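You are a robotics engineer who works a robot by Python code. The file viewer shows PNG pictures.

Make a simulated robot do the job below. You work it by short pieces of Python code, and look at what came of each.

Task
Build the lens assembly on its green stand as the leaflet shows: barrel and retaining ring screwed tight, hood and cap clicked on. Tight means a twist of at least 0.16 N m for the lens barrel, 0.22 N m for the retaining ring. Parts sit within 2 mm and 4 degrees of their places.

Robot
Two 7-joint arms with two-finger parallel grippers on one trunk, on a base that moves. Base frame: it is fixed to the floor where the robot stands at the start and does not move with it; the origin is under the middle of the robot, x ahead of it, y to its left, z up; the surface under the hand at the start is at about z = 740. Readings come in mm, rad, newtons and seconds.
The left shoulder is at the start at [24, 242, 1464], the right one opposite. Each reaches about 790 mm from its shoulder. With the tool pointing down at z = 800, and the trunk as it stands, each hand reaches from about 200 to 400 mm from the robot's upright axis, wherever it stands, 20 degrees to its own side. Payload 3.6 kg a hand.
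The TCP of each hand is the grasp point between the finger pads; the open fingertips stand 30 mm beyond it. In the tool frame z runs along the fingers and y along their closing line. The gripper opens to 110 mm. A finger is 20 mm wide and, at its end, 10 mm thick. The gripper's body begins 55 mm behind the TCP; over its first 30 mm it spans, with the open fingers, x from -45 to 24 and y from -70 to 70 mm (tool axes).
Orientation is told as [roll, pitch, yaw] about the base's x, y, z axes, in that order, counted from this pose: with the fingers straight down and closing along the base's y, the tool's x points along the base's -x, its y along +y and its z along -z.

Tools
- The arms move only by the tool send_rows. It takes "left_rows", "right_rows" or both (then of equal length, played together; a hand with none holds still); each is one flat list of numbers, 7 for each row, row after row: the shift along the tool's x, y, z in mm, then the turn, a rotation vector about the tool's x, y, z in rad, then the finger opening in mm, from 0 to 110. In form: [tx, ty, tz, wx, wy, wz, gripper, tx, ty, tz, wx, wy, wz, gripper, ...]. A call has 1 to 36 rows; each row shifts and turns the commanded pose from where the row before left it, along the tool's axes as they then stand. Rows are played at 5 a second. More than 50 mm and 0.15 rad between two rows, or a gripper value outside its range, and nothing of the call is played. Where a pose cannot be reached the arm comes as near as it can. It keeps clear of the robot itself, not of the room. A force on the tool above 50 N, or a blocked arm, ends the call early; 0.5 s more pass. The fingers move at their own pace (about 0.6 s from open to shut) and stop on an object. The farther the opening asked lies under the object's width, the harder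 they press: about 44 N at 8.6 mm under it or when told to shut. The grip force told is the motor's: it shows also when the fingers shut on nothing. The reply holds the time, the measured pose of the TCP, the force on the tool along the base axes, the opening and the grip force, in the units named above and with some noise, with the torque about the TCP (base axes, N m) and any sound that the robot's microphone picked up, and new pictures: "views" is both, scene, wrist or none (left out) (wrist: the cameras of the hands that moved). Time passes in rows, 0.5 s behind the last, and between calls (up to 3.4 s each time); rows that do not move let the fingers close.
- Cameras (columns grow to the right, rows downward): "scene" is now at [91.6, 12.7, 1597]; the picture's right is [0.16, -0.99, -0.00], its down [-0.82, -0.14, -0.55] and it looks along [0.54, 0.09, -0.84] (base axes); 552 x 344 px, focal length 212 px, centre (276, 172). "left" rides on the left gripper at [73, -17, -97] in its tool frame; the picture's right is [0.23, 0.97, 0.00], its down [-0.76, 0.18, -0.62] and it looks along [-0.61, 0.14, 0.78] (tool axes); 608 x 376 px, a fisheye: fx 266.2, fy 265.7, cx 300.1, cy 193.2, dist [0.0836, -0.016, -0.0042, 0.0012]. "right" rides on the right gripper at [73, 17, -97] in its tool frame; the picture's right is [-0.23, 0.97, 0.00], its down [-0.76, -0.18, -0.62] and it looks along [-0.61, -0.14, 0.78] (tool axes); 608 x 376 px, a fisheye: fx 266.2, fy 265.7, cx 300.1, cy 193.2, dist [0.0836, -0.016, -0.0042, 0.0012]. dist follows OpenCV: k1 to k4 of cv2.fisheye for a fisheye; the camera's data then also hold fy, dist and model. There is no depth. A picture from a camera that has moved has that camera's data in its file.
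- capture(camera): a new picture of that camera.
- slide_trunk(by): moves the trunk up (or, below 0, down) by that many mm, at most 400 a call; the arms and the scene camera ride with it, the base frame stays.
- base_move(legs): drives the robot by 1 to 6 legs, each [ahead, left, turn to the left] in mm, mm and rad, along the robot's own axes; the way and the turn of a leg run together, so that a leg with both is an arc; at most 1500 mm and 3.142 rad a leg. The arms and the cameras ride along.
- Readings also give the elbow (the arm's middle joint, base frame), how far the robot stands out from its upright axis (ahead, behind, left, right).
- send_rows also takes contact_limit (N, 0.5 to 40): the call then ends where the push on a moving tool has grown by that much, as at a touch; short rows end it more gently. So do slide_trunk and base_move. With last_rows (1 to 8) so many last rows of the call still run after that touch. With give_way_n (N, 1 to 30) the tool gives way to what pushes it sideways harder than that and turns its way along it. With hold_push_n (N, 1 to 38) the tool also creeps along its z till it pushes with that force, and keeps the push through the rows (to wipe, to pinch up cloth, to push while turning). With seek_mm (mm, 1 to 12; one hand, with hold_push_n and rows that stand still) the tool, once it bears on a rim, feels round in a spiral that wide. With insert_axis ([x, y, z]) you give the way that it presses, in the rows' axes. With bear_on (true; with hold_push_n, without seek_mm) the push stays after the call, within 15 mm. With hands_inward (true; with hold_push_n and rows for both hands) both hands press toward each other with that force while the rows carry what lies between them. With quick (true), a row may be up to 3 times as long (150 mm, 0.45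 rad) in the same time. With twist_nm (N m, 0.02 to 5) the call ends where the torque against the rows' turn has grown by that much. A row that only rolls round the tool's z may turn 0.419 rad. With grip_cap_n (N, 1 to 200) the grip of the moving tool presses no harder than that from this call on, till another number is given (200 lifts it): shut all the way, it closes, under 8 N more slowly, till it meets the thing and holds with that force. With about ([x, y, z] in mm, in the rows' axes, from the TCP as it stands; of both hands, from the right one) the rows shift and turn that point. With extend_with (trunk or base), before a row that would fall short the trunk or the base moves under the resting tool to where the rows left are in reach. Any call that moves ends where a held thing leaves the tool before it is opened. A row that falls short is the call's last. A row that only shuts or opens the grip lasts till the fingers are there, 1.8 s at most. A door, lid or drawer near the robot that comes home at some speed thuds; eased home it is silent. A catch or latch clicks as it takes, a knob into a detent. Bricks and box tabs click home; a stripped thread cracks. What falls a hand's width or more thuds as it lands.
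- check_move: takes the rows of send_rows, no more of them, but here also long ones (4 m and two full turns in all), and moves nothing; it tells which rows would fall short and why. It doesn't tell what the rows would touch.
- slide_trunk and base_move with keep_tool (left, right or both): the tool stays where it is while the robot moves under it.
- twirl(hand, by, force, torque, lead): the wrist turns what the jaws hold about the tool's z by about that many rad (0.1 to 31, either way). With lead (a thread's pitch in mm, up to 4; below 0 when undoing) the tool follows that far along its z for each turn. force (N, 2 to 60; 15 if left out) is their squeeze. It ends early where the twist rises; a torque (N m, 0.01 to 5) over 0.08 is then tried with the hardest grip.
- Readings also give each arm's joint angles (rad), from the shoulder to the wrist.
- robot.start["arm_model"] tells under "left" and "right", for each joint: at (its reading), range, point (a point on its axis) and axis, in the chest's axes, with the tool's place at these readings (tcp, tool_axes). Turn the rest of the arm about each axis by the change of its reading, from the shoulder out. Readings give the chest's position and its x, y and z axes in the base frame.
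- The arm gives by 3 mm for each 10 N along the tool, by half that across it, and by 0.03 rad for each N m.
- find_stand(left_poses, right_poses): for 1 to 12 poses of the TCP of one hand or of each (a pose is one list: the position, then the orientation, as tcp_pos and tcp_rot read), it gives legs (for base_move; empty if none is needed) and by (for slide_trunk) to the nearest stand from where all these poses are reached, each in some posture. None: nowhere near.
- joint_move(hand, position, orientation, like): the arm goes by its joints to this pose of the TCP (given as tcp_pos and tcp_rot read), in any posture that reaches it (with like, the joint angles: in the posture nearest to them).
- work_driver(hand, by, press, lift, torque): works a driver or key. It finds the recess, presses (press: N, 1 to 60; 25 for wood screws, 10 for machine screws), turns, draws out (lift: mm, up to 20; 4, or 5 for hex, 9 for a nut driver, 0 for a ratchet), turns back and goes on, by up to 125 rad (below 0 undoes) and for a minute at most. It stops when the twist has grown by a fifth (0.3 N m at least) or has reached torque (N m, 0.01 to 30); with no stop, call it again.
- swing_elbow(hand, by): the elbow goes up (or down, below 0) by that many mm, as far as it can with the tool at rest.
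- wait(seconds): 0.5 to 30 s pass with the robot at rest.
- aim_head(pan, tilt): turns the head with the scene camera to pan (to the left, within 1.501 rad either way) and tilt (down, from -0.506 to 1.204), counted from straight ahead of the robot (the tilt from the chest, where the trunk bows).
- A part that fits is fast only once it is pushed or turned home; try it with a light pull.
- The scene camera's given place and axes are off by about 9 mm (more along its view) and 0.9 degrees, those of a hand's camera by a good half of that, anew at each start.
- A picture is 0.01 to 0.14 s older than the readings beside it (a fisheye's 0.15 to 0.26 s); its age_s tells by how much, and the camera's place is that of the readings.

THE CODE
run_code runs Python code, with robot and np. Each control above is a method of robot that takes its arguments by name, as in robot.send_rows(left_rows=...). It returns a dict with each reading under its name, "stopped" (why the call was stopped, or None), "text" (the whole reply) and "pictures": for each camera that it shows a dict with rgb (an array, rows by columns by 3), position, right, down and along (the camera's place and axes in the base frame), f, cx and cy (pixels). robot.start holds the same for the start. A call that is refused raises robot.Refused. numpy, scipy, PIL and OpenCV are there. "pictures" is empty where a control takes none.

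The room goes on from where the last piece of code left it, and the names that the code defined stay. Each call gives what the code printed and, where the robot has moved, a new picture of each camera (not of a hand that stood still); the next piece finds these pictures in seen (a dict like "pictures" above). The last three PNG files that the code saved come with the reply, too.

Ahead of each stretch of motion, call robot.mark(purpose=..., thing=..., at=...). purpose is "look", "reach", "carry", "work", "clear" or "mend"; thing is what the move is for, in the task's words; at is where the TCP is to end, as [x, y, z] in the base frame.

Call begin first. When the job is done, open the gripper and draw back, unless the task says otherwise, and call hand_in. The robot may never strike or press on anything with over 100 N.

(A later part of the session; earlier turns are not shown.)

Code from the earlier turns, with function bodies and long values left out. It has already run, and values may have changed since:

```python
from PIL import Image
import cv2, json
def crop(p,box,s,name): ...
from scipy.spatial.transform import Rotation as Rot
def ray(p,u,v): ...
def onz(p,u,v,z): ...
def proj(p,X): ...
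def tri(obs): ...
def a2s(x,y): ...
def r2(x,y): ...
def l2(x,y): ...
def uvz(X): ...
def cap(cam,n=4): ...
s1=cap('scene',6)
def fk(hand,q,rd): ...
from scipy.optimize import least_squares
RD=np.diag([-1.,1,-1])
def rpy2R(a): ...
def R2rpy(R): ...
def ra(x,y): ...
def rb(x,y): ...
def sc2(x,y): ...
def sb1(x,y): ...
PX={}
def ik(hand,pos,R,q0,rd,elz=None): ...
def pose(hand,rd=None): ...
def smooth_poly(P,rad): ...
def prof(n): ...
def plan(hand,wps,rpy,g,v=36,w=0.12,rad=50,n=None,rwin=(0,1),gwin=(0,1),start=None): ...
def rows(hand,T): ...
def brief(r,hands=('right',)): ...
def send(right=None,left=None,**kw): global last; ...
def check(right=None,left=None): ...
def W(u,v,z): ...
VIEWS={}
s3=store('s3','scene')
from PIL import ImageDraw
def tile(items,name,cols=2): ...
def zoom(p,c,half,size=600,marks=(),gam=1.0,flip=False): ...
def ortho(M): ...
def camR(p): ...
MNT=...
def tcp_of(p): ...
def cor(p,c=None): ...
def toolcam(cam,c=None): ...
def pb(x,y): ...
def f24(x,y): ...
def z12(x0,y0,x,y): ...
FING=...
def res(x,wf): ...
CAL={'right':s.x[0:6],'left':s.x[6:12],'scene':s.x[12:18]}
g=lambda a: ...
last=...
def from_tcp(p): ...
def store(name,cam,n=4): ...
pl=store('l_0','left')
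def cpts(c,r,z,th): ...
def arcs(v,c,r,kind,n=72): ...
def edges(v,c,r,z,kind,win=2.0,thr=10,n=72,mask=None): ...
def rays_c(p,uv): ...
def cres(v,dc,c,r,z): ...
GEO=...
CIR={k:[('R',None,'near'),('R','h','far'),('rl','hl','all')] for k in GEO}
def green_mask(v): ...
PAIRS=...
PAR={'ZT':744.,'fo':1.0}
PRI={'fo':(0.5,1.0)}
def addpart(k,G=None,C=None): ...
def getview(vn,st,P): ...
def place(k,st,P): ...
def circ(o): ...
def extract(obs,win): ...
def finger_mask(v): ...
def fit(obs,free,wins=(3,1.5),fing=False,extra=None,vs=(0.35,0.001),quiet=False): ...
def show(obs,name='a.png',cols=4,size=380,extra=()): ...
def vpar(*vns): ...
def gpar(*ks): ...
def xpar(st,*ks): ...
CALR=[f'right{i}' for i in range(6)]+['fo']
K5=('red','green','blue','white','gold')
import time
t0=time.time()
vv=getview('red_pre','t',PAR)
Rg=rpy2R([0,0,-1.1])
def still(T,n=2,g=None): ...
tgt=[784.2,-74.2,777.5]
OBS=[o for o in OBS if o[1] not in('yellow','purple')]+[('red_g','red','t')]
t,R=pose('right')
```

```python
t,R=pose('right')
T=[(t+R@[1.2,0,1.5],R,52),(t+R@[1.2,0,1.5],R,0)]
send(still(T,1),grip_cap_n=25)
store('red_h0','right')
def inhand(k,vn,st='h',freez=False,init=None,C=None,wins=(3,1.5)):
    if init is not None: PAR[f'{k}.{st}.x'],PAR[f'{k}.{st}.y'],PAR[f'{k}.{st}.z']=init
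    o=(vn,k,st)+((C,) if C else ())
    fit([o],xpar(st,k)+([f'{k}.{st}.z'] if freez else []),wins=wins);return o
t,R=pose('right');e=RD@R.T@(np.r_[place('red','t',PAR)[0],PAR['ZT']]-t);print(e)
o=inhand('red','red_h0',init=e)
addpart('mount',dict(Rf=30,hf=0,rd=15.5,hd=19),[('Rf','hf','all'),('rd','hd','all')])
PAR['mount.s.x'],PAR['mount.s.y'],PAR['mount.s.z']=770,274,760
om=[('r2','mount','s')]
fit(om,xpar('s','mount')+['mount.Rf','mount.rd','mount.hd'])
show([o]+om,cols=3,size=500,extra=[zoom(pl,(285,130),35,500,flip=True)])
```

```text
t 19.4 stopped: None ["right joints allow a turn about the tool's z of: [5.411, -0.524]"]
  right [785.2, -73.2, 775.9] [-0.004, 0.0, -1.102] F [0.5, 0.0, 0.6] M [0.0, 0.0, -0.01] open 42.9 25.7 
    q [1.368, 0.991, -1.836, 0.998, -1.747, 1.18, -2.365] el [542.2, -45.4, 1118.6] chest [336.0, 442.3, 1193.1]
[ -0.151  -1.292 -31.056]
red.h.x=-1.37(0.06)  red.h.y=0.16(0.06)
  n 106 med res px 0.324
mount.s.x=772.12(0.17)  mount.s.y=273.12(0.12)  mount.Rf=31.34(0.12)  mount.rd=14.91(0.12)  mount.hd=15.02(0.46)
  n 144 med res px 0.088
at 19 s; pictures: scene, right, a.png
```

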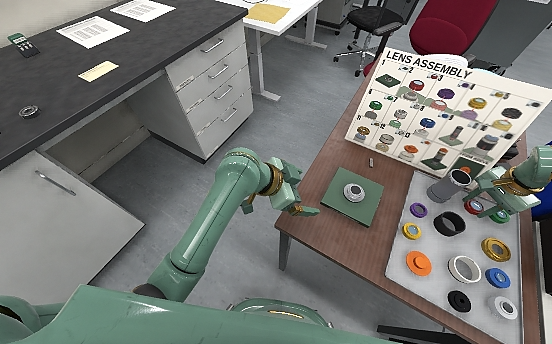

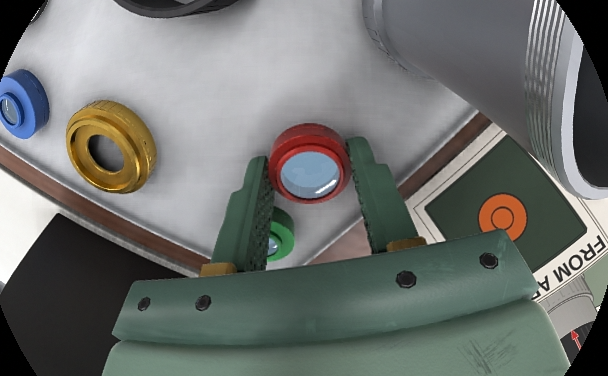

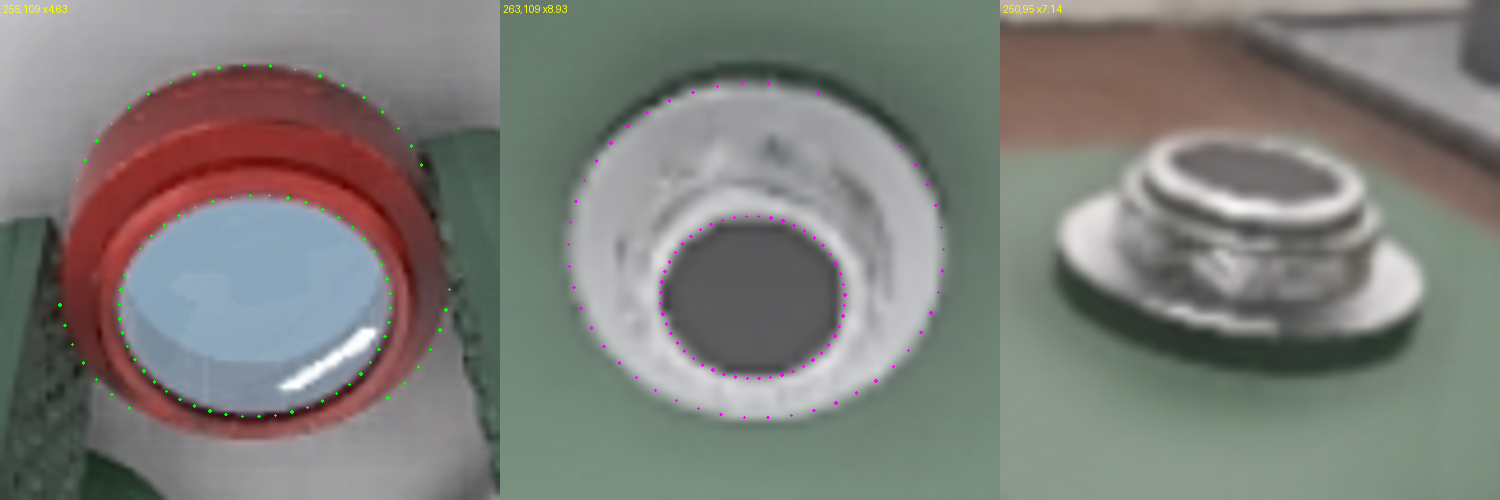

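```python
def fuse(p):
    if 'tcp_read' in p: return
    m,M=MNT[p['cam']];R2=p['R_given']@M.T;t2=p['pos_given']-R2@m;t,R=p['tcp'];p['tcp_read']=p['tcp']
    print(p['name'],'read',t,R2rpy(R),'cam',t2,R2rpy(R2))
    p['tcp']=((t+t2)/2,ortho(R+R2));from_tcp(p)
for n,v in VIEWS.items():
    if v['cam']!='scene': fuse(v)
OBS=[o for o in OBS if o[0] not in('red_g','red_h0')]+[('red_g',k,'t') for k in('red','gold','blue')]+[('red_h0',k,'t') for k in('gold','blue','red')]
fit(OBS,CALR+['ZT']+gpar(*K5)+xpar('t',*K5,'black')+vpar('r0','r2','red_pre','red_g','red_h0'),wins=(4,2.5,1.5),fing=True,vs=(0.8,0.002))
def vtcp(vn):
    t,R=VIEWS[vn]['tcp'];o=np.array([PAR.get(f'{vn}:{i}',0.) for i in range(6)]);return t+o[:3],Rot.from_rotvec(o[3:]).as_matrix()@R
for n in('red_pre','red_g','red_h0'): print(n,vtcp(n)[0],R2rpy(vtcp(n)[1]))
print('step in tool',vtcp('red_g')[1].T@(vtcp('red_h0')[0]-vtcp('red_g')[0]),toolcam('right')['position'])
t,R=vtcp('red_h0');e=RD@R.T@(np.r_[place('red','t',PAR)[0],PAR['ZT']]-t);print(e)
CH={'chest axes':last['chest axes'],'chest position':[335.3,442.1,1194.4]}
for q in ([1.592, 1.141, -1.824, 1.253, -1.908, 1.431, -2.339],[1.372, 0.995, -1.838, 1.002, -1.749, 1.18, -2.365],[1.368, 0.991, -1.836, 0.998, -1.747, 1.18, -2.365]):
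    t,R,_=fk('right',q,CH);print('fk',t,R2rpy(ortho(R)))
```

```text
r2 read [ 676.3  314.9 1022.5] [0.002 0.002 0.008] cam [ 676.045  314.771 1022.51 ] [0.004 0.002 0.007]
r0 read [ 390.8 -128.6 1021.1] [0.    0.002 0.   ] cam [ 389.734 -129.257 1022.659] [ 0.003  0.003 -0.001]
red_pre read [785.2 -67.4 874.5] [ 0.004  0.004 -1.101] cam [785.835 -65.844 872.888] [ 0.004  0.005 -1.101]
l_0 read [698.6 437.7 864.5] [ 0.    -0.785 -1.131] cam [700.738 436.596 863.86 ] [ 0.002 -0.784 -1.131]
red_g read [784.7 -75.1 779.5] [-0.002 -0.004 -1.101] cam [784.12  -75.296 777.883] [-0.001 -0.002 -1.102]
red_h0 read [785.2 -73.2 775.9] [-0.004  0.    -1.102] cam [784.    -73.14  774.583] [-0.003 -0.    -1.103]
right0=-4.22(0.36)  right1=-4.41(0.48)  right2=0.35(1.26)  right3=-0.0069(0.0017)  right4=-0.0051(0.0023)  right5=-0.0025(0.0026)  fo=0.40(0.39)  ZT=743.14(1.36)  red.R=21.70(0.12)  red.h=13.33(0.41)  red.rl=14.72(0.06)  red.hl=16.78(0.23)  green.R=21.82(0.18)  green.h=12.66(0.50)  green.rl=10.63(0.09)  green.hl=16.08(0.30)  blue.R=21.74(0.11)  blue.h=13.46(0.26)  blue.rl=10.95(0.08)  blue.hl=16.33(0.16)  white.R=21.82(0.16)  white.h=19.52(0.41)  white.rl=9.96(0.08)  white.hl=24.07(0.25)  gold.R=29.54(0.11)  gold.h=11.37(0.26)  gold.rl=13.25(0.06)  gold.hl=11.15(0.15)  red.t.x=784.05(0.52)  red.t.y=-73.47(0.85)  green.t.x=767.59(0.55)  green.t.y=-134.78(0.94)  blue.t.x=593.83(0.56)  blue.t.y=-65.76(0.77)  white.t.x=529.25(0.63)  white.t.y=-48.64(0.85)  gold.t.x=665.57(0.52)  gold.t.y=-89.19(0.77)  black.t.x=527.53(0.66)  black.t.y=39.72(0.81)  r0:0=1.77(1.34)  r0:1=-0.05(1.29)  r0:2=0.41(0.68)  r0:3=0.0005(0.0019)  r0:4=-0.0011(0.0016)  r0:5=0.0009(0.0017)  r2:0=-0.02(0.75)  r2:1=-0.01(0.71)  r2:2=-0.12(0.67)  r2:3=0.0001(0.0016)  r2:4=0.0014(0.0016)  r2:5=0.0007(0.0015)  red_pre:0=-0.21(0.47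)  red_pre:1=-0.16(0.47)  red_pre:2=-0.13(0.47)  red_pre:3=0.0008(0.0018)  red_pre:4=0.0005(0.0015)  red_pre:5=-0.0011(0.0012)  red_g:0=0.40(0.46)  red_g:1=0.68(0.46)  red_g:2=-0.87(0.47)  red_g:3=-0.0007(0.0018)  red_g:4=-0.0001(0.0014)  red_g:5=0.0001(0.0012)  red_h0:0=-0.30(0.46)  red_h0:1=-0.50(0.46)  red_h0:2=0.71(0.47)  red_h0:3=-0.0013(0.0018)  red_h0:4=0.0002(0.0014)  red_h0:5=0.0001(0.0013)
  n 2604 med res px 0.146
red_pre [785.305 -66.785 873.565] [ 0.004  0.005 -1.102]
red_g [784.812 -74.52  777.826] [-0.002 -0.004 -1.102]
red_h0 [784.304 -73.675 775.948] [-0.004 -0.001 -1.102]
step in tool [ 0.991 -0.068  1.875] [ 77.107  13.727 -94.381]
[ -0.344   0.011 -32.809]
fk [784.244 -67.3   876.083] [ 0.004  0.004 -1.101]
fk [783.651 -74.859 779.333] [-0.002 -0.004 -1.1  ]
fk [783.718 -73.654 777.892] [-0.002 -0.001 -1.101]
at 19 s; pictures: none, as the robot has not moved
```

```python
PAR['red.h.x'],PAR['red.h.y'],PAR['red.h.z']=e
EST={'right':vtcp('red_h0'),'left':VIEWS['l_0']['tcp']}
def rpose(hand,rd=None):
    rd=rd or last
    return np.array(rd[hand+'_tcp_pos'],float),rpy2R(rd[hand+'_tcp_rot'])
def pose(hand): return EST[hand]
def send(right=None,left=None,**kw):
    global last
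    a={}
    if right: a['right_rows']=rows('right',right)
    if left: a['left_rows']=rows('left',left)
    last=robot.send_rows(**a,**kw);hs=[(h,t) for h,t in (('right',right),('left',left)) if t];brief(last,[h for h,t in hs])
    for h,T in hs:
        t,R=rpose(h)
        if not last['stopped'] and np.linalg.norm(t-T[-1][0])<4 and 'hold_push_n' not in kw and 'give_way_n' not in kw: t=(t+T[-1][0])/2
        EST[h]=(t,R);print('    fk',fk(h,last[h+'_joint angles'],CH)[0])
    return last
def store(name,cam='right',n=4):
    p=cap(cam,n);p['cam']=cam;p.pop('raw');p['name']=name
    if cam!='scene':
        t2,R2=tcp_of(p);t,R=EST[cam];p['tcp']=((2*t+t2)/3,ortho(R+R2));p['open']=last[cam+'_opening'];p['q']=last[cam+'_joint angles'];from_tcp(p)
        if cam=='right': print('   ',name,'cam-derived',t2)
    for i in range(6): PAR.pop(f'{name}:{i}',None)
    VIEWS[name]=p;return p
VS=(0.7,0.0015)
tgt=[771,273.5,840]
robot.mark(purpose="carry",thing="red lens element",at=[771,273.5,806])
t,R=pose('right')
T=still(plan('right',[[t[0],t[1],905],[775,150,905],tgt],[0,0,-1.1],0,rad=[55,70]),2)
check(T);send(T)
store('red_hov');store('l_red_hov','left')
crop(VIEWS['red_hov'],(200,40,420,240),5,'a.png')
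```

```text
every row is in reach
t 23.3 stopped: None ["right joints allow a turn about the tool's z of: [4.712, -1.745]"]
  right [770.5, 273.8, 841.5] [-0.004, 0.0, -1.102] F [1.2, -0.4, -0.6] M [-0.01, 0.0, 0.0] open 42.9 25.9 
    q [1.518, 0.611, -1.819, 1.651, -2.189, 1.461, -1.36] el [622.7, 45.1, 1133.2] chest [334.7, 441.8, 1193.8]
    fk [769.591 273.972 840.406]
    red_hov cam-derived [770.044 273.162 839.833]
at 23 s; pictures: scene, right, a.png
```

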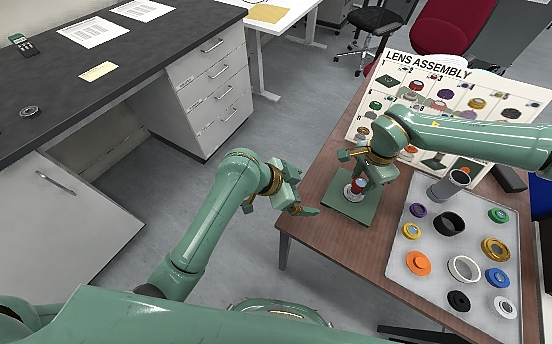

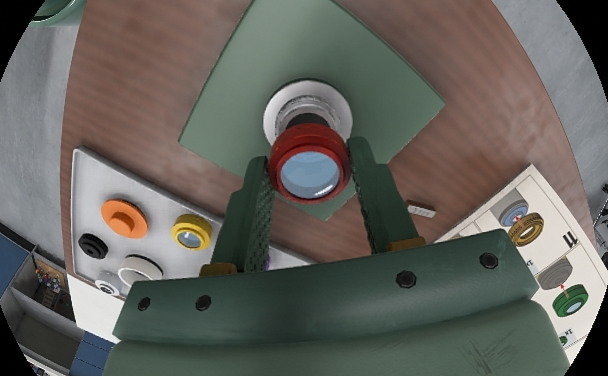

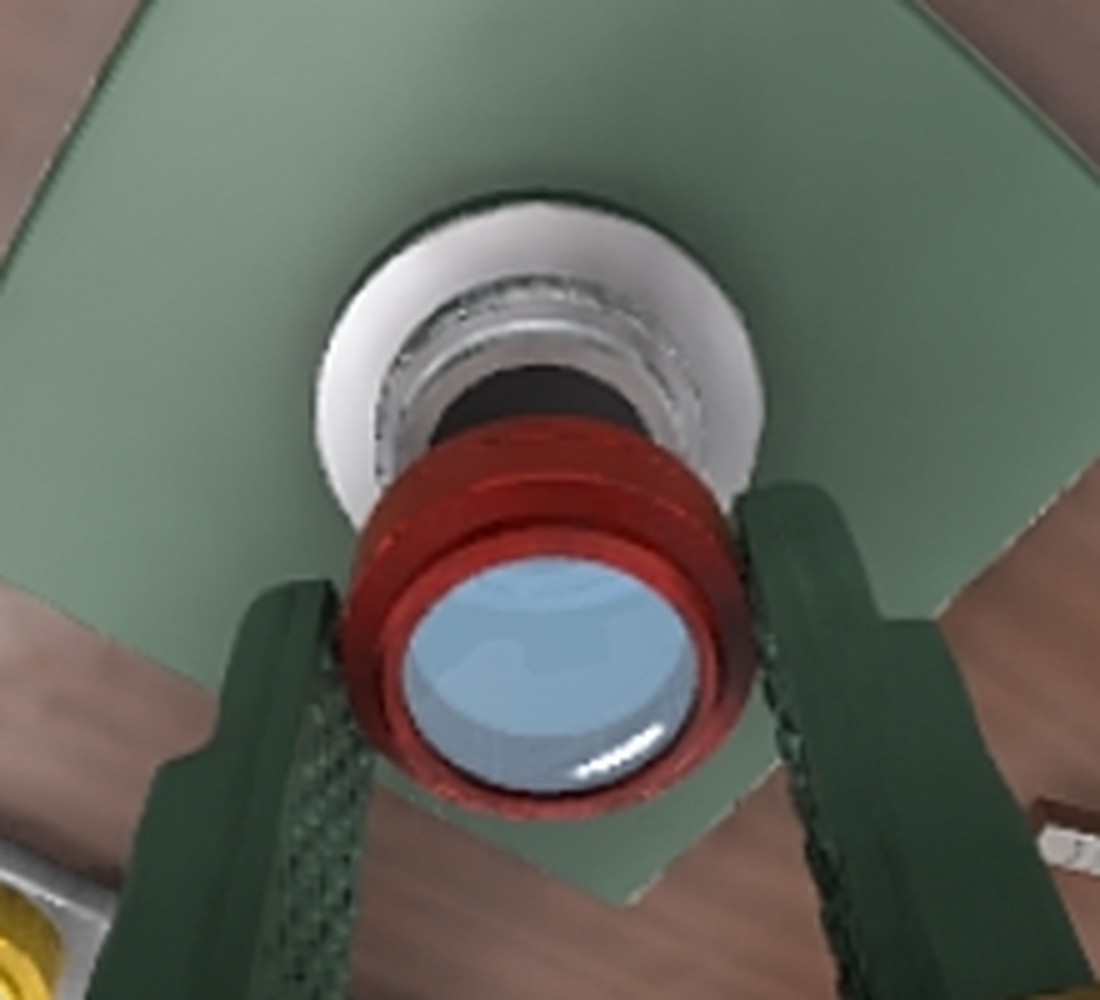

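```python
# square plate as a pseudo circle: negative radius = half side
_cpts,_cres=cpts,cres
YAWP=[-0.385]
def cpts(c,r,z,th):
    if r>0: return _cpts(c,r,z,th)
    a=th-PAR['plate.yaw'];rr=-r/np.maximum(np.abs(np.cos(a)),np.abs(np.sin(a)))
    return np.stack([c[0]+rr*np.cos(th),c[1]+rr*np.sin(th),np.full(len(th),z)],1)
def cres(v,dc,c,r,z):
    if r>0: return _cres(v,dc,c,r,z)
    o=np.asarray(v['position']);d=dc@np.stack([v['right'],v['down'],v['along']]);t=(z-o[2])/d[:,2];X=o+d*t[:,None]
    e=X[:,:2]-c[:2];y=v['pyaw'];N=np.array([[np.cos(y+i*np.pi/2),np.sin(y+i*np.pi/2)] for i in range(4)])
    D=e@N.T;j=D.argmax(1);nh=N[j];sl=(nh*d[:,:2]).sum(1)/d[:,2]
    return (D.max(1)+r)/np.sqrt(1+sl**2)*v['f']/np.abs(t)
_getview=getview
def getview(vn,st,P):
    q=_getview(vn,st,P);q['pyaw']=P['plate.yaw'];return q
PAR['plate.yaw']=-0.385
PAR.update({'mount.Sp':-74.,'mount.hp':-5.,'mount.s.x':770.5,'mount.s.y':273.8,'mount.s.z':763.})
GEO['mount'].update(Sp=-74,hp=-5)
def held_mask(vn,k,st,rs,hs):
    v=getview(vn,st,PAR);c,z0=place(k,st,PAR);m=np.zeros((376,608),np.uint8)
    pts=np.concatenate([_cpts(c,r_,z0+h,np.linspace(0,6.28,48)) for r_,h in zip(rs,hs)])
    cv2.fillConvexPoly(m,cv2.convexHull(np.round(proj(v,pts)).astype(np.int32)),1)
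    VIEWS[vn]['mask']=finger_mask(VIEWS[vn])|(cv2.dilate(m,np.ones((7,7),np.uint8))>0)
o=inhand('red','red_hov',st='h2',init=e)
held_mask('red_hov','red','h',(21.8,21.8,17),(0,13,17))
addpart('yellow',dict(R=21.8,h=13,rl=12.7,hl=16.5));PAR['yellow.t.x'],PAR['yellow.t.y']=681,119.5
addpart('orange',dict(R=30,h=9,rk=12,hk=21),[('R','h','far'),('rk','hk','near')])
CM=[('Rf','hf','all'),('rd','hd','all'),('Sp','hp','all')];CIR['mount']=CM
om=[('r2','mount','s'),('red_hov','mount','s')]
fit(om,xpar('s','mount')+['mount.s.z','mount.Rf','mount.rd','mount.hd','mount.Sp','mount.hp','plate.yaw'],wins=(3,2,1.5))
oy=[(v,k,'t') for v in('r2','red_hov') for k in('yellow','orange','black')]
fit(oy,xpar('t','yellow','orange','black')+gpar('yellow','orange')+['black.h'],wins=(3,2,1.5))
show(om+oy,cols=4,size=380)
show(om,'b.png',cols=2,size=750)
```

```text
red.h2.x=-0.37(0.06)  red.h2.y=-0.03(0.06)
  n 102 med res px 0.172
mount.s.x=769.82(0.08)  mount.s.y=274.25(0.11)  mount.s.z=762.98(0.34)  mount.Rf=31.07(0.08)  mount.rd=14.87(0.09)  mount.hd=14.70(0.37)  mount.Sp=-73.96(0.13)  mount.hp=-8.16(0.38)  plate.yaw=-0.3766(0.0020)
  n 330 med res px 0.149
yellow.t.x=680.76(0.14)  yellow.t.y=119.50(0.25)  orange.t.x=598.21(0.16)  orange.t.y=116.55(0.31)  black.t.x=527.60(0.18)  black.t.y=40.01(0.23)  yellow.R=22.38(0.22)  yellow.h=10.44(0.50)  yellow.rl=14.69(0.13)  yellow.hl=14.90(0.27)  orange.R=29.66(0.25)  orange.h=7.63(0.38)  orange.rk=13.06(0.29)  orange.hk=17.19(0.36)  black.h=9.31(0.26)
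  n 482 med res px 0.148
at 23 s; pictures: a.png, b.png
```

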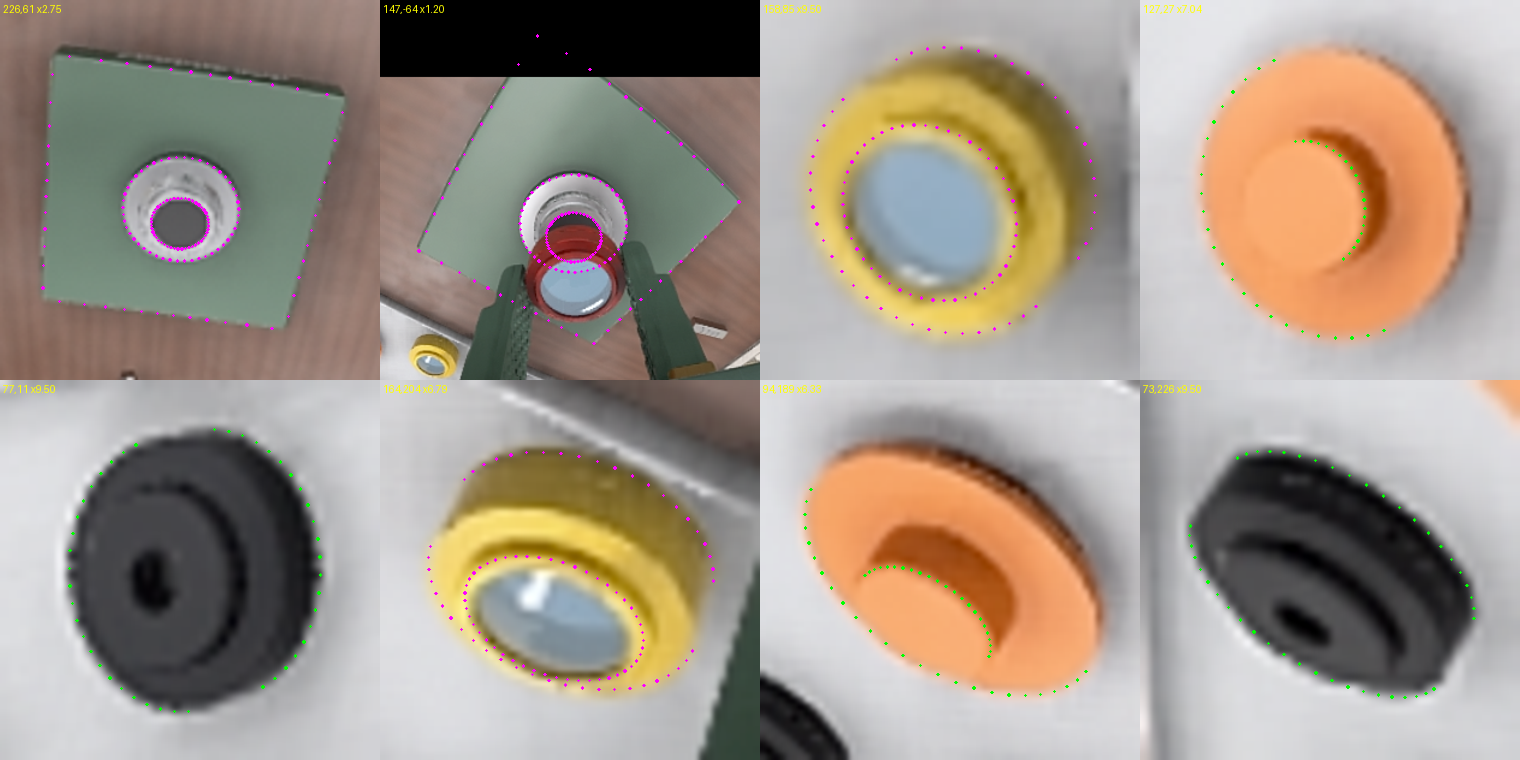

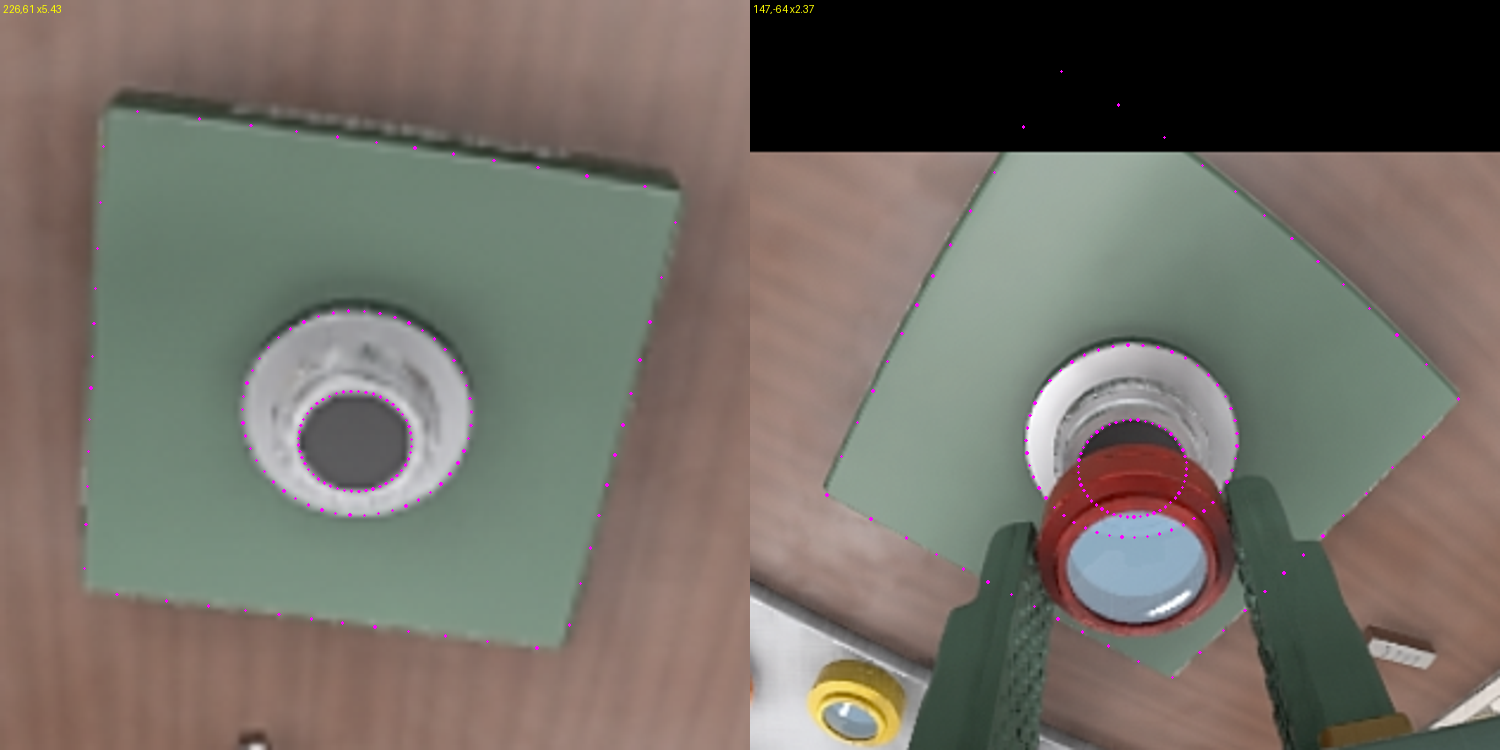

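```python
def tcp_for(k,axis,zbot,R,st='h'):
    h=RD@np.array([PAR[f'{k}.{st}.{a}'] for a in 'xyz']);return np.r_[axis,zbot]-R@h
def held_at(k,vn,st='h'):
    t,R=vtcp(vn);return t+R@RD@np.array([PAR[f'{k}.{st}.{a}'] for a in 'xyz'])
AX=place('mount','s',PAR)[0]
EST['right']=vtcp('red_hov')
Rg=rpy2R([0,0,-1.1]);tgt=tcp_for('red',AX,781.5,Rg)
send(still(plan('right',[tgt],[0,0,-1.1],0,v=12),3))
store('red_low');pl=store('l_red_low','left')
held_mask('red_low','red','h',(21.8,21.8,17),(0,13,17))
fit([('red_low','mount','s')],vpar('red_low'),vs=VS)
print('held bottom',held_at('red','red_low'),'axis',AX)
show([('red_low','mount','s',CM[:2])],cols=2,size=700,extra=[zoom(pl,(285,140),40,700,flip=True)])
```

```text
t 24.8 stopped: None ["right joints allow a turn about the tool's z of: [4.712, -1.745]"]
  right [770.5, 274.3, 815.5] [0.003, -0.003, -1.093] F [-0.3, 0.2, -0.4] M [0.02, 0.02, -0.03] open 42.9 25.9 
    q [1.466, 0.592, -1.827, 1.609, -2.211, 1.408, -1.351] el [624.2, 52.2, 1115.5] chest [334.7, 441.9, 1193.8]
    fk [769.    275.018 814.863]
    red_low cam-derived [770.29  274.646 814.717]
red_low:0=-0.01(0.12)  red_low:1=0.36(0.13)  red_low:2=-0.57(0.20)  red_low:3=0.0003(0.0014)  red_low:4=-0.0000(0.0013)  red_low:5=-0.0003(0.0013)
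  n 83 med res px 0.236
held bottom [770.264 274.97  781.46 ] axis [769.824 274.246]
at 25 s; pictures: scene, right, a.png
```

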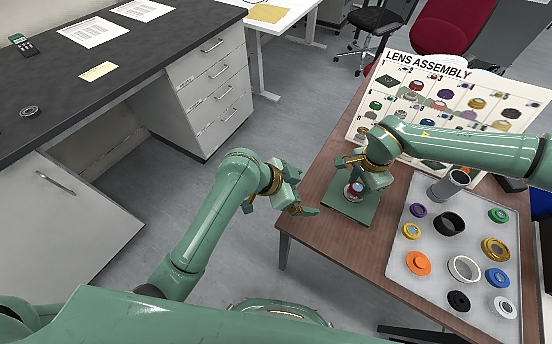

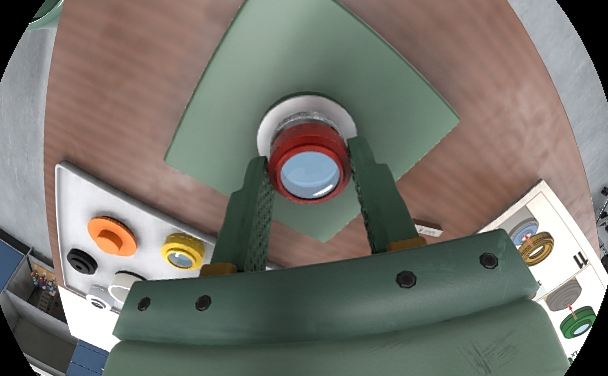

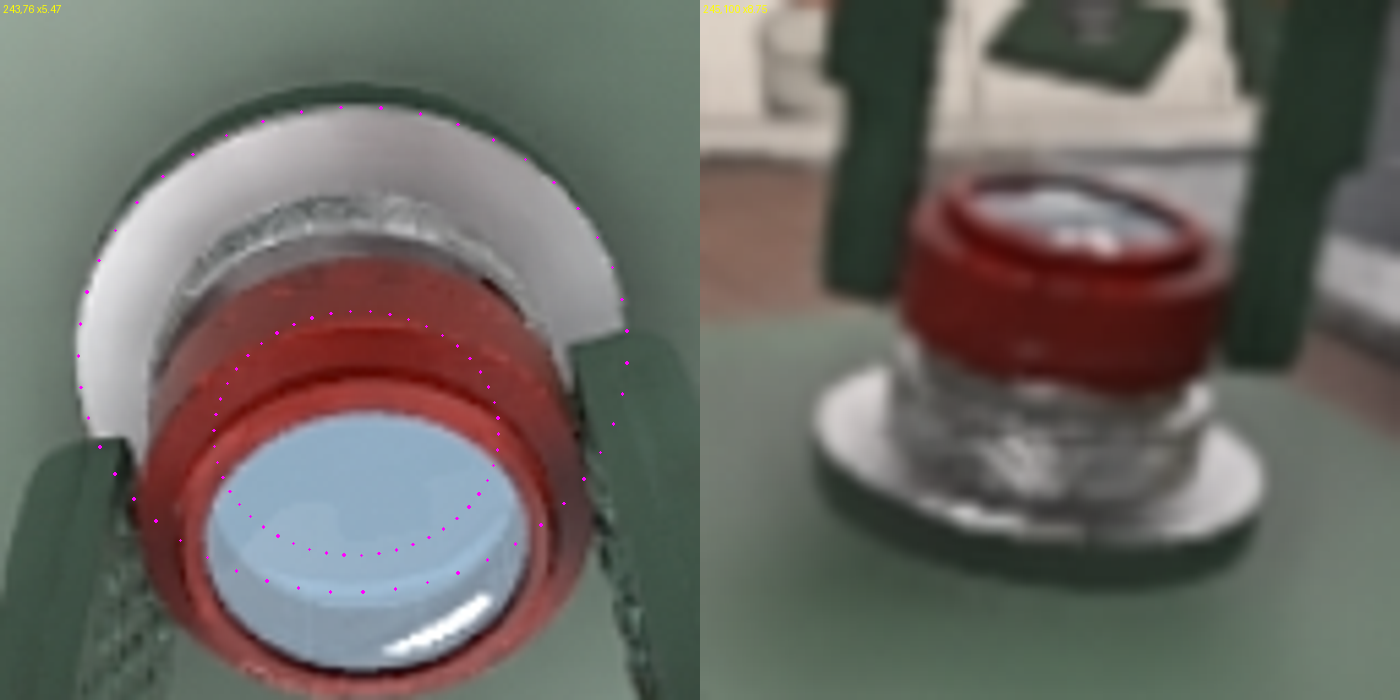

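```python
def descend(k,vn,axis,zbot,step=1.6,lim=4,g=0,st='h'):
    EST['right']=vtcp(vn);t,R=EST['right'];hb=held_at(k,vn,st);d=np.r_[axis-hb[:2],0];D=hb[2]-zbot;n=max(1,int(np.ceil(D/step)))
    T=[(t+d-[0,0,D*(i+1)/n],R,g) for i in range(n)]
    return send(still(T,2),contact_limit=lim)
descend('red','red_low',AX,772.3)
store('red_set');pl=store('l_red_set','left')
held_mask('red_set','red','h',(21.8,21.8,17),(0,13,17))
fit([('red_set','mount','s')],vpar('red_set'),vs=VS)
o=inhand('red','red_set',st='h2',init=e)
print('held bottom',held_at('red','red_set'),'axis',AX)
show([('red_set','mount','s',CM[:2])],cols=2,size=700,extra=[zoom(pl,(285,140),40,700,flip=True)])
```

```text
t 26.3 stopped: stopped in row 5 (right hand): the force on the tool changed by as much as was asked; the commanded pose now lies on the row's line, as far along as the tool got ["right joints allow a turn about the tool's z of: [4.712, -1.745]", "stopped in row 5 (right hand): the force on the tool changed by as much as was asked; the commanded pose now lies on the row's line, as far along as the tool got"]
  right [769.8, 274.5, 812.1] [0.003, -0.003, -1.093] F [-0.1, -0.3, -0.3] M [-0.02, 0.02, 0.01] open 42.9 26.3 
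    q [1.457, 0.586, -1.829, 1.602, -2.215, 1.4, -1.347] el [622.1, 52.5, 1113.2] chest [334.6, 441.9, 1193.8]
    fk [768.197 276.314 810.321]
    red_set cam-derived [769.119 275.997 809.64 ]
red_set:0=-0.18(0.11)  red_set:1=0.06(0.12)  red_set:2=-1.47(0.21)  red_set:3=0.0002(0.0014)  red_set:4=-0.0002(0.0013)  red_set:5=-0.0004(0.0013)
  n 79 med res px 0.214
red.h2.x=-0.34(10.00)  red.h2.y=0.01(10.00)
Traceback (most recent call last):
  File "code27", line 10, in <module>
    o=inhand('red','red_set',st='h2',init=e)
  File "code22", line 9, in inhand
    fit([o],xpar(st,k)+([f'{k}.{st}.z'] if freez else []),wins=wins);return o
    ~~~^^^^^^^^^^^^^^^^^^^^^^^^^^^^^^^^^^^^^^^^^^^^^^^^^^^^^^^^^^^^^
  File "code19", line 64, in fit
    if not quiet: print('  '.join(f'{n}={PAR[n]:.{4 if e<0.01 else 2}f}({e:.{4 if e<0.01 else 2}f})' for n,e in zip(free,sd)));print('  n',sum(map(len,d)),'med res px',round(float(np.median(np.abs(np.concatenate(d)))),3))
                                                                                                                                                                                                     ~~~~~~~~~~~~~~^^^
ValueError: need at least one array to concatenate
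at 26 s; pictures: scene, right
```

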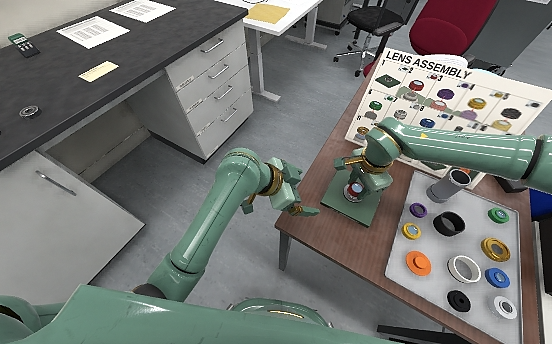

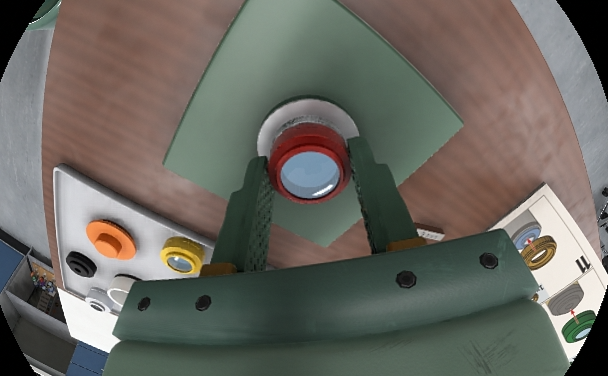

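```python
def extract(obs,win):
    E=[]
    for o in obs:
        vn,k,st=o[:3];v=getview(vn,st,PAR);c,z0=place(k,st,PAR);Vw=VIEWS[vn]
        if 'fmask' not in Vw: Vw['fmask']=finger_mask(Vw)
        m=Vw['fmask'] if st[0]=='h' else Vw.get('mask',Vw['fmask'])
        for rk,hk,kind in circ(o):
            e=edges(v,c,PAR[f'{k}.{rk}'],z0+(PAR[f'{k}.{hk}'] if hk else 0),kind,win,mask=m)
            if len(e): E.append((vn,k,st,rk,hk,e,rays_c(v,e)))
    return E
o=inhand('red','red_set',st='h2',init=e)
print('held bottom',held_at('red','red_set'),'axis',AX, vtcp('red_set')[0])
show([('red_set','mount','s',CM[:1]),o],cols=2,size=700,extra=[zoom(pl,(285,140),40,700,flip=True),zoom(VIEWS['red_set'],(310,140),160,700,[(proj(getview('red_set','s',PAR),cpts(AX,PAR['mount.Sp'],PAR['mount.s.z']+PAR['mount.hp'],np.linspace(0,6.28,90))),'red')])])
```

```text
red.h2.x=-0.35(0.06)  red.h2.y=-0.01(0.06)
  n 104 med res px 0.224
held bottom [769.402 275.368 776.999] axis [769.824 274.246] [769.398 275.061 809.808]
at 26 s; pictures: a.png
```

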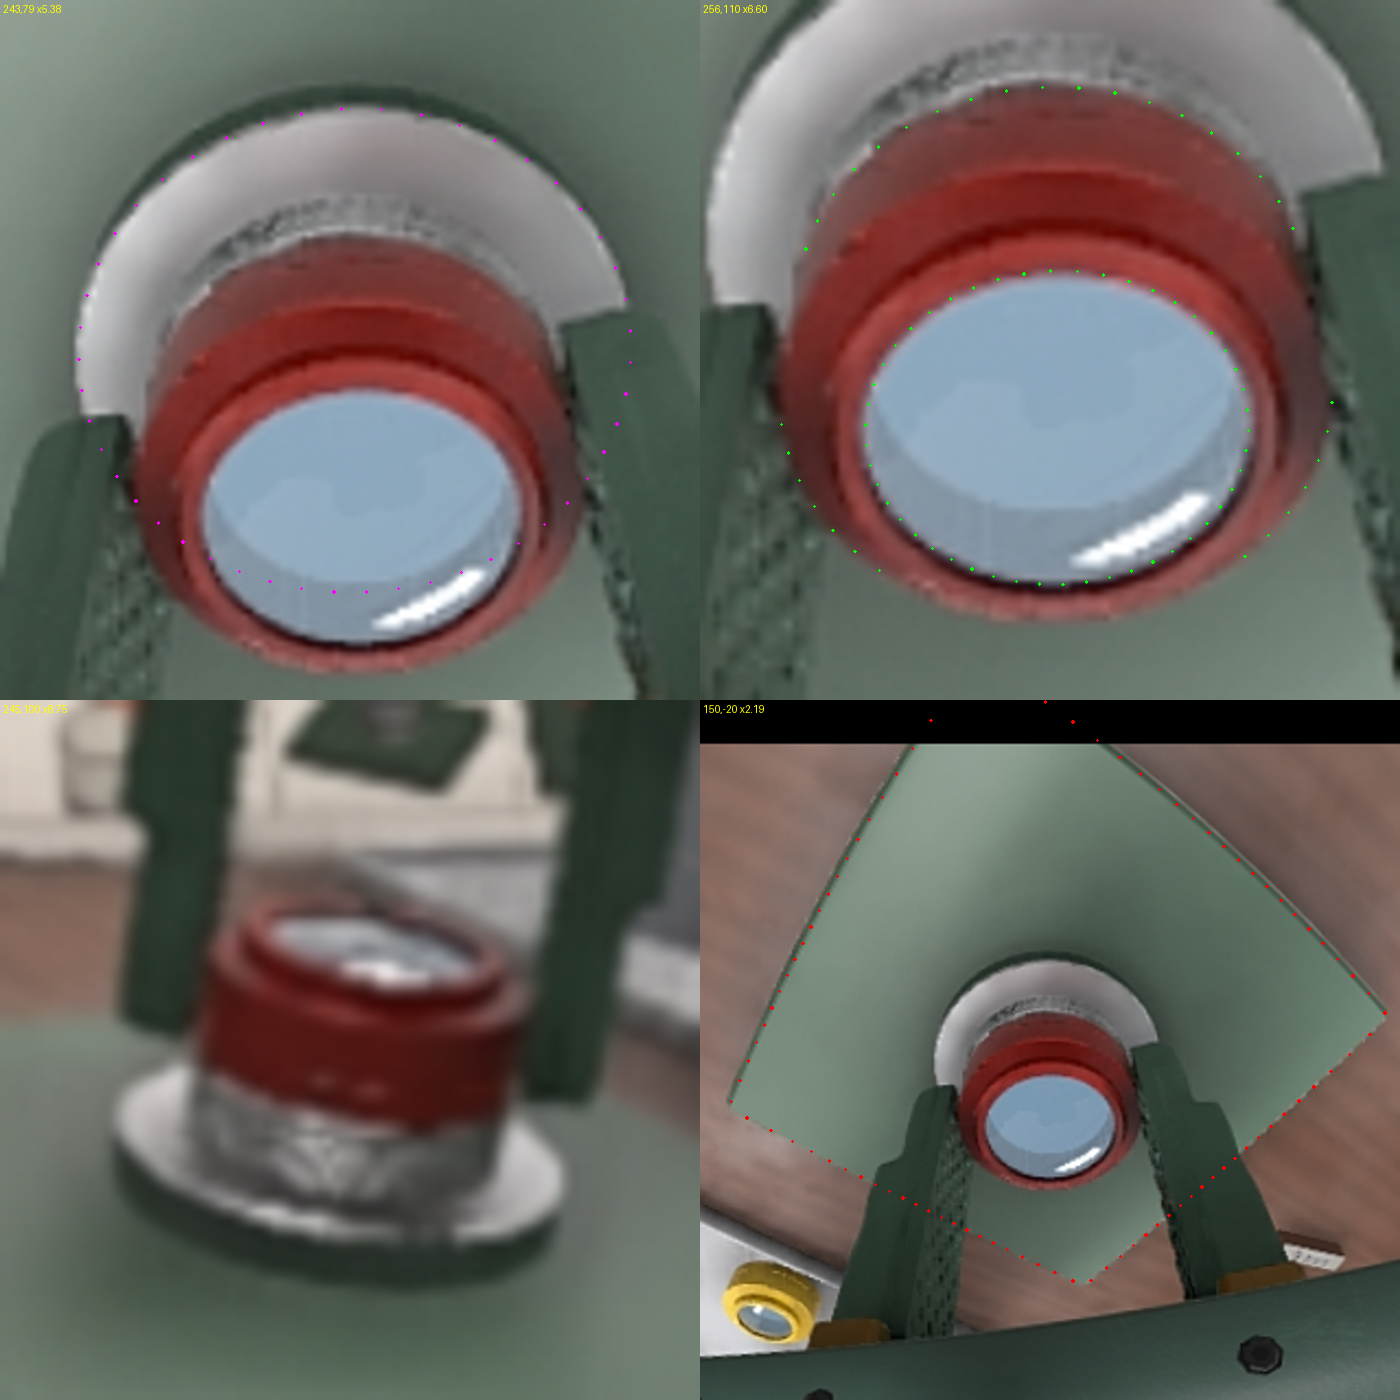

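```python
def descend(k,vn,axis,zbot,step=1.2,lim=4,g=0,st='h',first=1):
    EST['right']=vtcp(vn);t,R=EST['right'];hb=held_at(k,vn,st);d=np.r_[axis-hb[:2],0];D=hb[2]-zbot;n=max(1,int(np.ceil(D/step)))
    T=[(t+d,R,g)]*first+[(t+d-[0,0,D*(i+1)/n],R,g) for i in range(n)]
    return send(still(T,2),contact_limit=lim)
HM={'red':((21.8,21.8,17),(0,13,17))}
def locate(k,vn,obs=None,st='h',lc=(285,140),lh=40):
    store(vn);pl=store('l_'+vn,'left');held_mask(vn,k,st,*HM[k])
    obs=[(vn,)+o for o in (obs or [('mount','s')])]
    fit(obs,vpar(vn),vs=(1.0,0.0015))
    o=inhand(k,vn,st='h2',init=[PAR[f'{k}.{st}.{a}'] for a in 'xyz'])
    print('held bottom',held_at(k,vn,st),'axis',AX,'tcp',vtcp(vn)[0],R2rpy(vtcp(vn)[1]))
    show([obs[-1] if obs[-1][1]!='mount' else obs[-1][:3]+(CM[:1],)],cols=2,size=700,extra=[zoom(pl,lc,lh,700,flip=True,gam=0.75)])
descend('red','red_set',AX,771.5,step=1.0)
locate('red','red_set2')
```

```text
t 27.4 stopped: stopped in row 3 (right hand): the force on the tool changed by as much as was asked; the commanded pose now lies on the row's line, as far along as the tool got ["right joints allow a turn about the tool's z of: [4.712, -1.745]", "stopped in row 3 (right hand): the force on the tool changed by as much as was asked; the commanded pose now lies on the row's line, as far along as the tool got"]
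  right [769.8, 274.3, 812.1] [0.003, 0.006, -1.093] F [-1.2, 4.0, -0.6] M [0.11, 0.02, 0.02] open 42.9 25.9 
    q [1.456, 0.592, -1.826, 1.6, -2.208, 1.396, -1.356] el [624.0, 52.8, 1112.9] chest [334.6, 442.2, 1193.8]
    fk [768.871 274.495 810.555]
    red_set2 cam-derived [769.544 275.531 809.079]
red_set2:0=-0.17(0.11)  red_set2:1=0.00(0.13)  red_set2:2=-1.47(0.20)  red_set2:3=-0.0001(0.0014)  red_set2:4=-0.0005(0.0013)  red_set2:5=-0.0002(0.0013)
  n 78 med res px 0.186
red.h2.x=-0.35(0.07)  red.h2.y=-0.02(0.06)
  n 102 med res px 0.207
held bottom [769.411 275.249 776.816] axis [769.824 274.246] tcp [769.545 274.715 809.623] [ 0.004  0.006 -1.093]
at 27 s; pictures: scene, a.png
```

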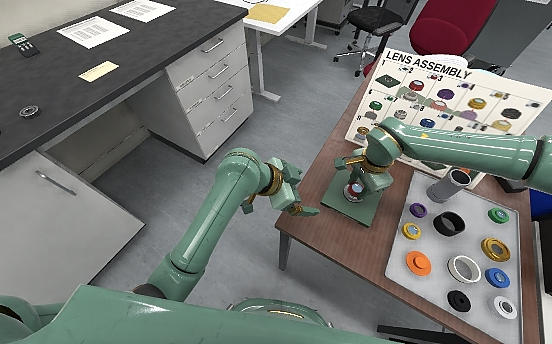

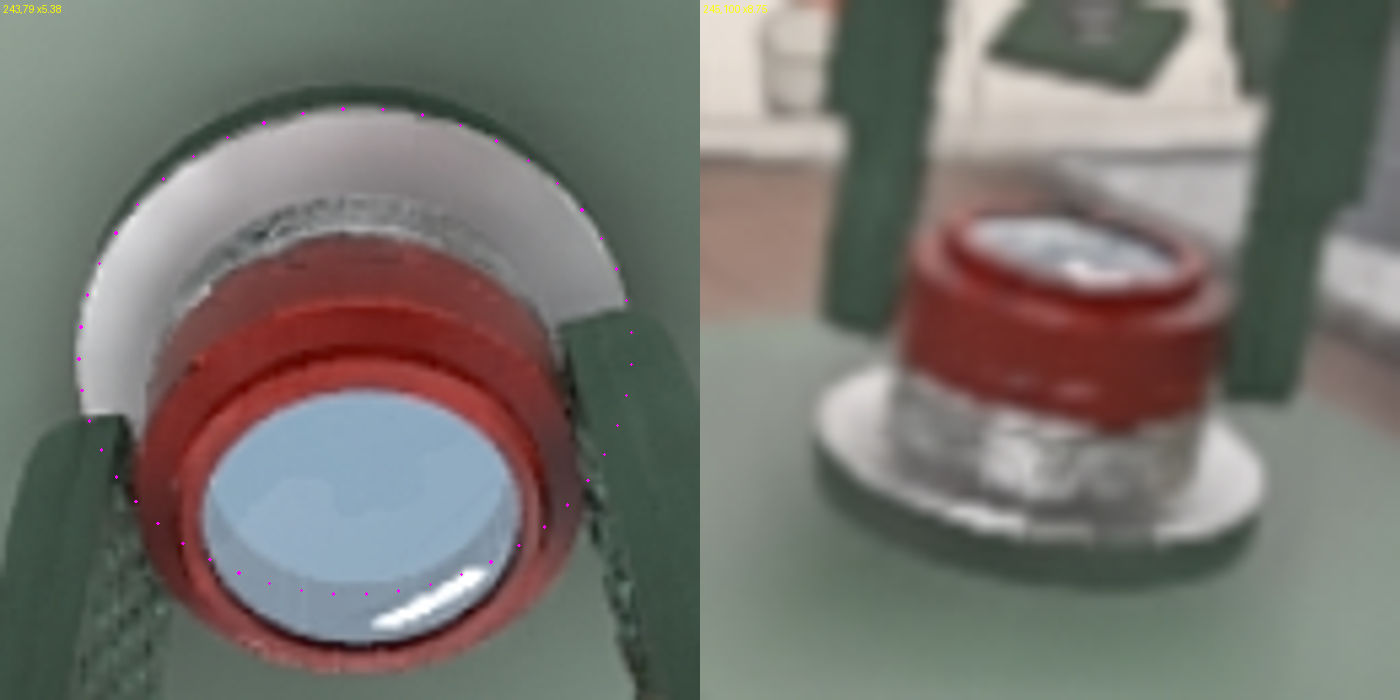

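```python
def side(vn,z0,z1,half=40,s=8,pv=None,lines=(),gam=0.75,r=None):
    # rectified side elevation: plane through the axis, or wrapped on a cylinder of radius r
    v=getview(pv or vn,'s',PAR);c=place('mount','s',PAR)[0];d=v['position'][:2]-c;d/=np.linalg.norm(d);e=np.array([-d[1],d[0]])
    a=np.arange(-half,half,1/s);z=np.arange(z1,z0,-1/s);A,Z=np.meshgrid(a,z)
    Dp=np.sqrt(np.clip(r*r-A*A,0,None)) if r else 0*A
    X=np.stack([c[0]+A*e[0]+Dp*d[0],c[1]+A*e[1]+Dp*d[1],Z],-1).reshape(-1,3);uv=proj(v,X).reshape(*A.shape,2).astype(np.float32)
    im=cv2.remap((255*(VIEWS[vn]['rgb']/255.)**gam).astype(np.uint8),uv[...,0],uv[...,1],cv2.INTER_CUBIC);im=Image.fromarray(im);dr=ImageDraw.Draw(im)
    for zz in range(int(np.ceil(z0)),int(z1)):
        y=(z1-zz)*s;dr.line((0,y,14 if zz%5==0 else 6,y),fill='yellow');dr.line((half*s-(5 if zz%5==0 else 1),y,half*s+(5 if zz%5==0 else 1),y),fill='yellow')
        if zz%5==0: dr.text((16,y-5),str(zz),fill='yellow')
    for rr in lines:
        for sg in(-1,1):
            for y in range(0,im.size[1],10): dr.point(((half+sg*rr)*s,y),fill='cyan')
    return im
for i in range(6): PAR.pop(f'l_0:{i}',None)
fit([('l_0','mount','s',[('Rf','hf',(0,115)),('rd','hd','all'),('Sp','hp','all')])],vpar('l_0'),wins=(4,2,1.5),vs=(3,0.005))
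show([('l_0','mount','s',CM[:2])],'b.png',cols=1,size=700)
tile([side(n,750,810,pv='l_0',lines=(21.8,),r=r_,s=6) for r_ in (None,21.8) for n in('l_0','l_red_low','l_red_set2')],'a.png',3)
```

```text
l_0:0=2.81(0.71)  l_0:1=-1.20(0.65)  l_0:2=-1.72(0.76)  l_0:3=0.0030(0.0027)  l_0:4=0.0035(0.0022)  l_0:5=0.0003(0.0034)
  n 169 med res px 0.177
at 27 s; pictures: b.png, a.png
```

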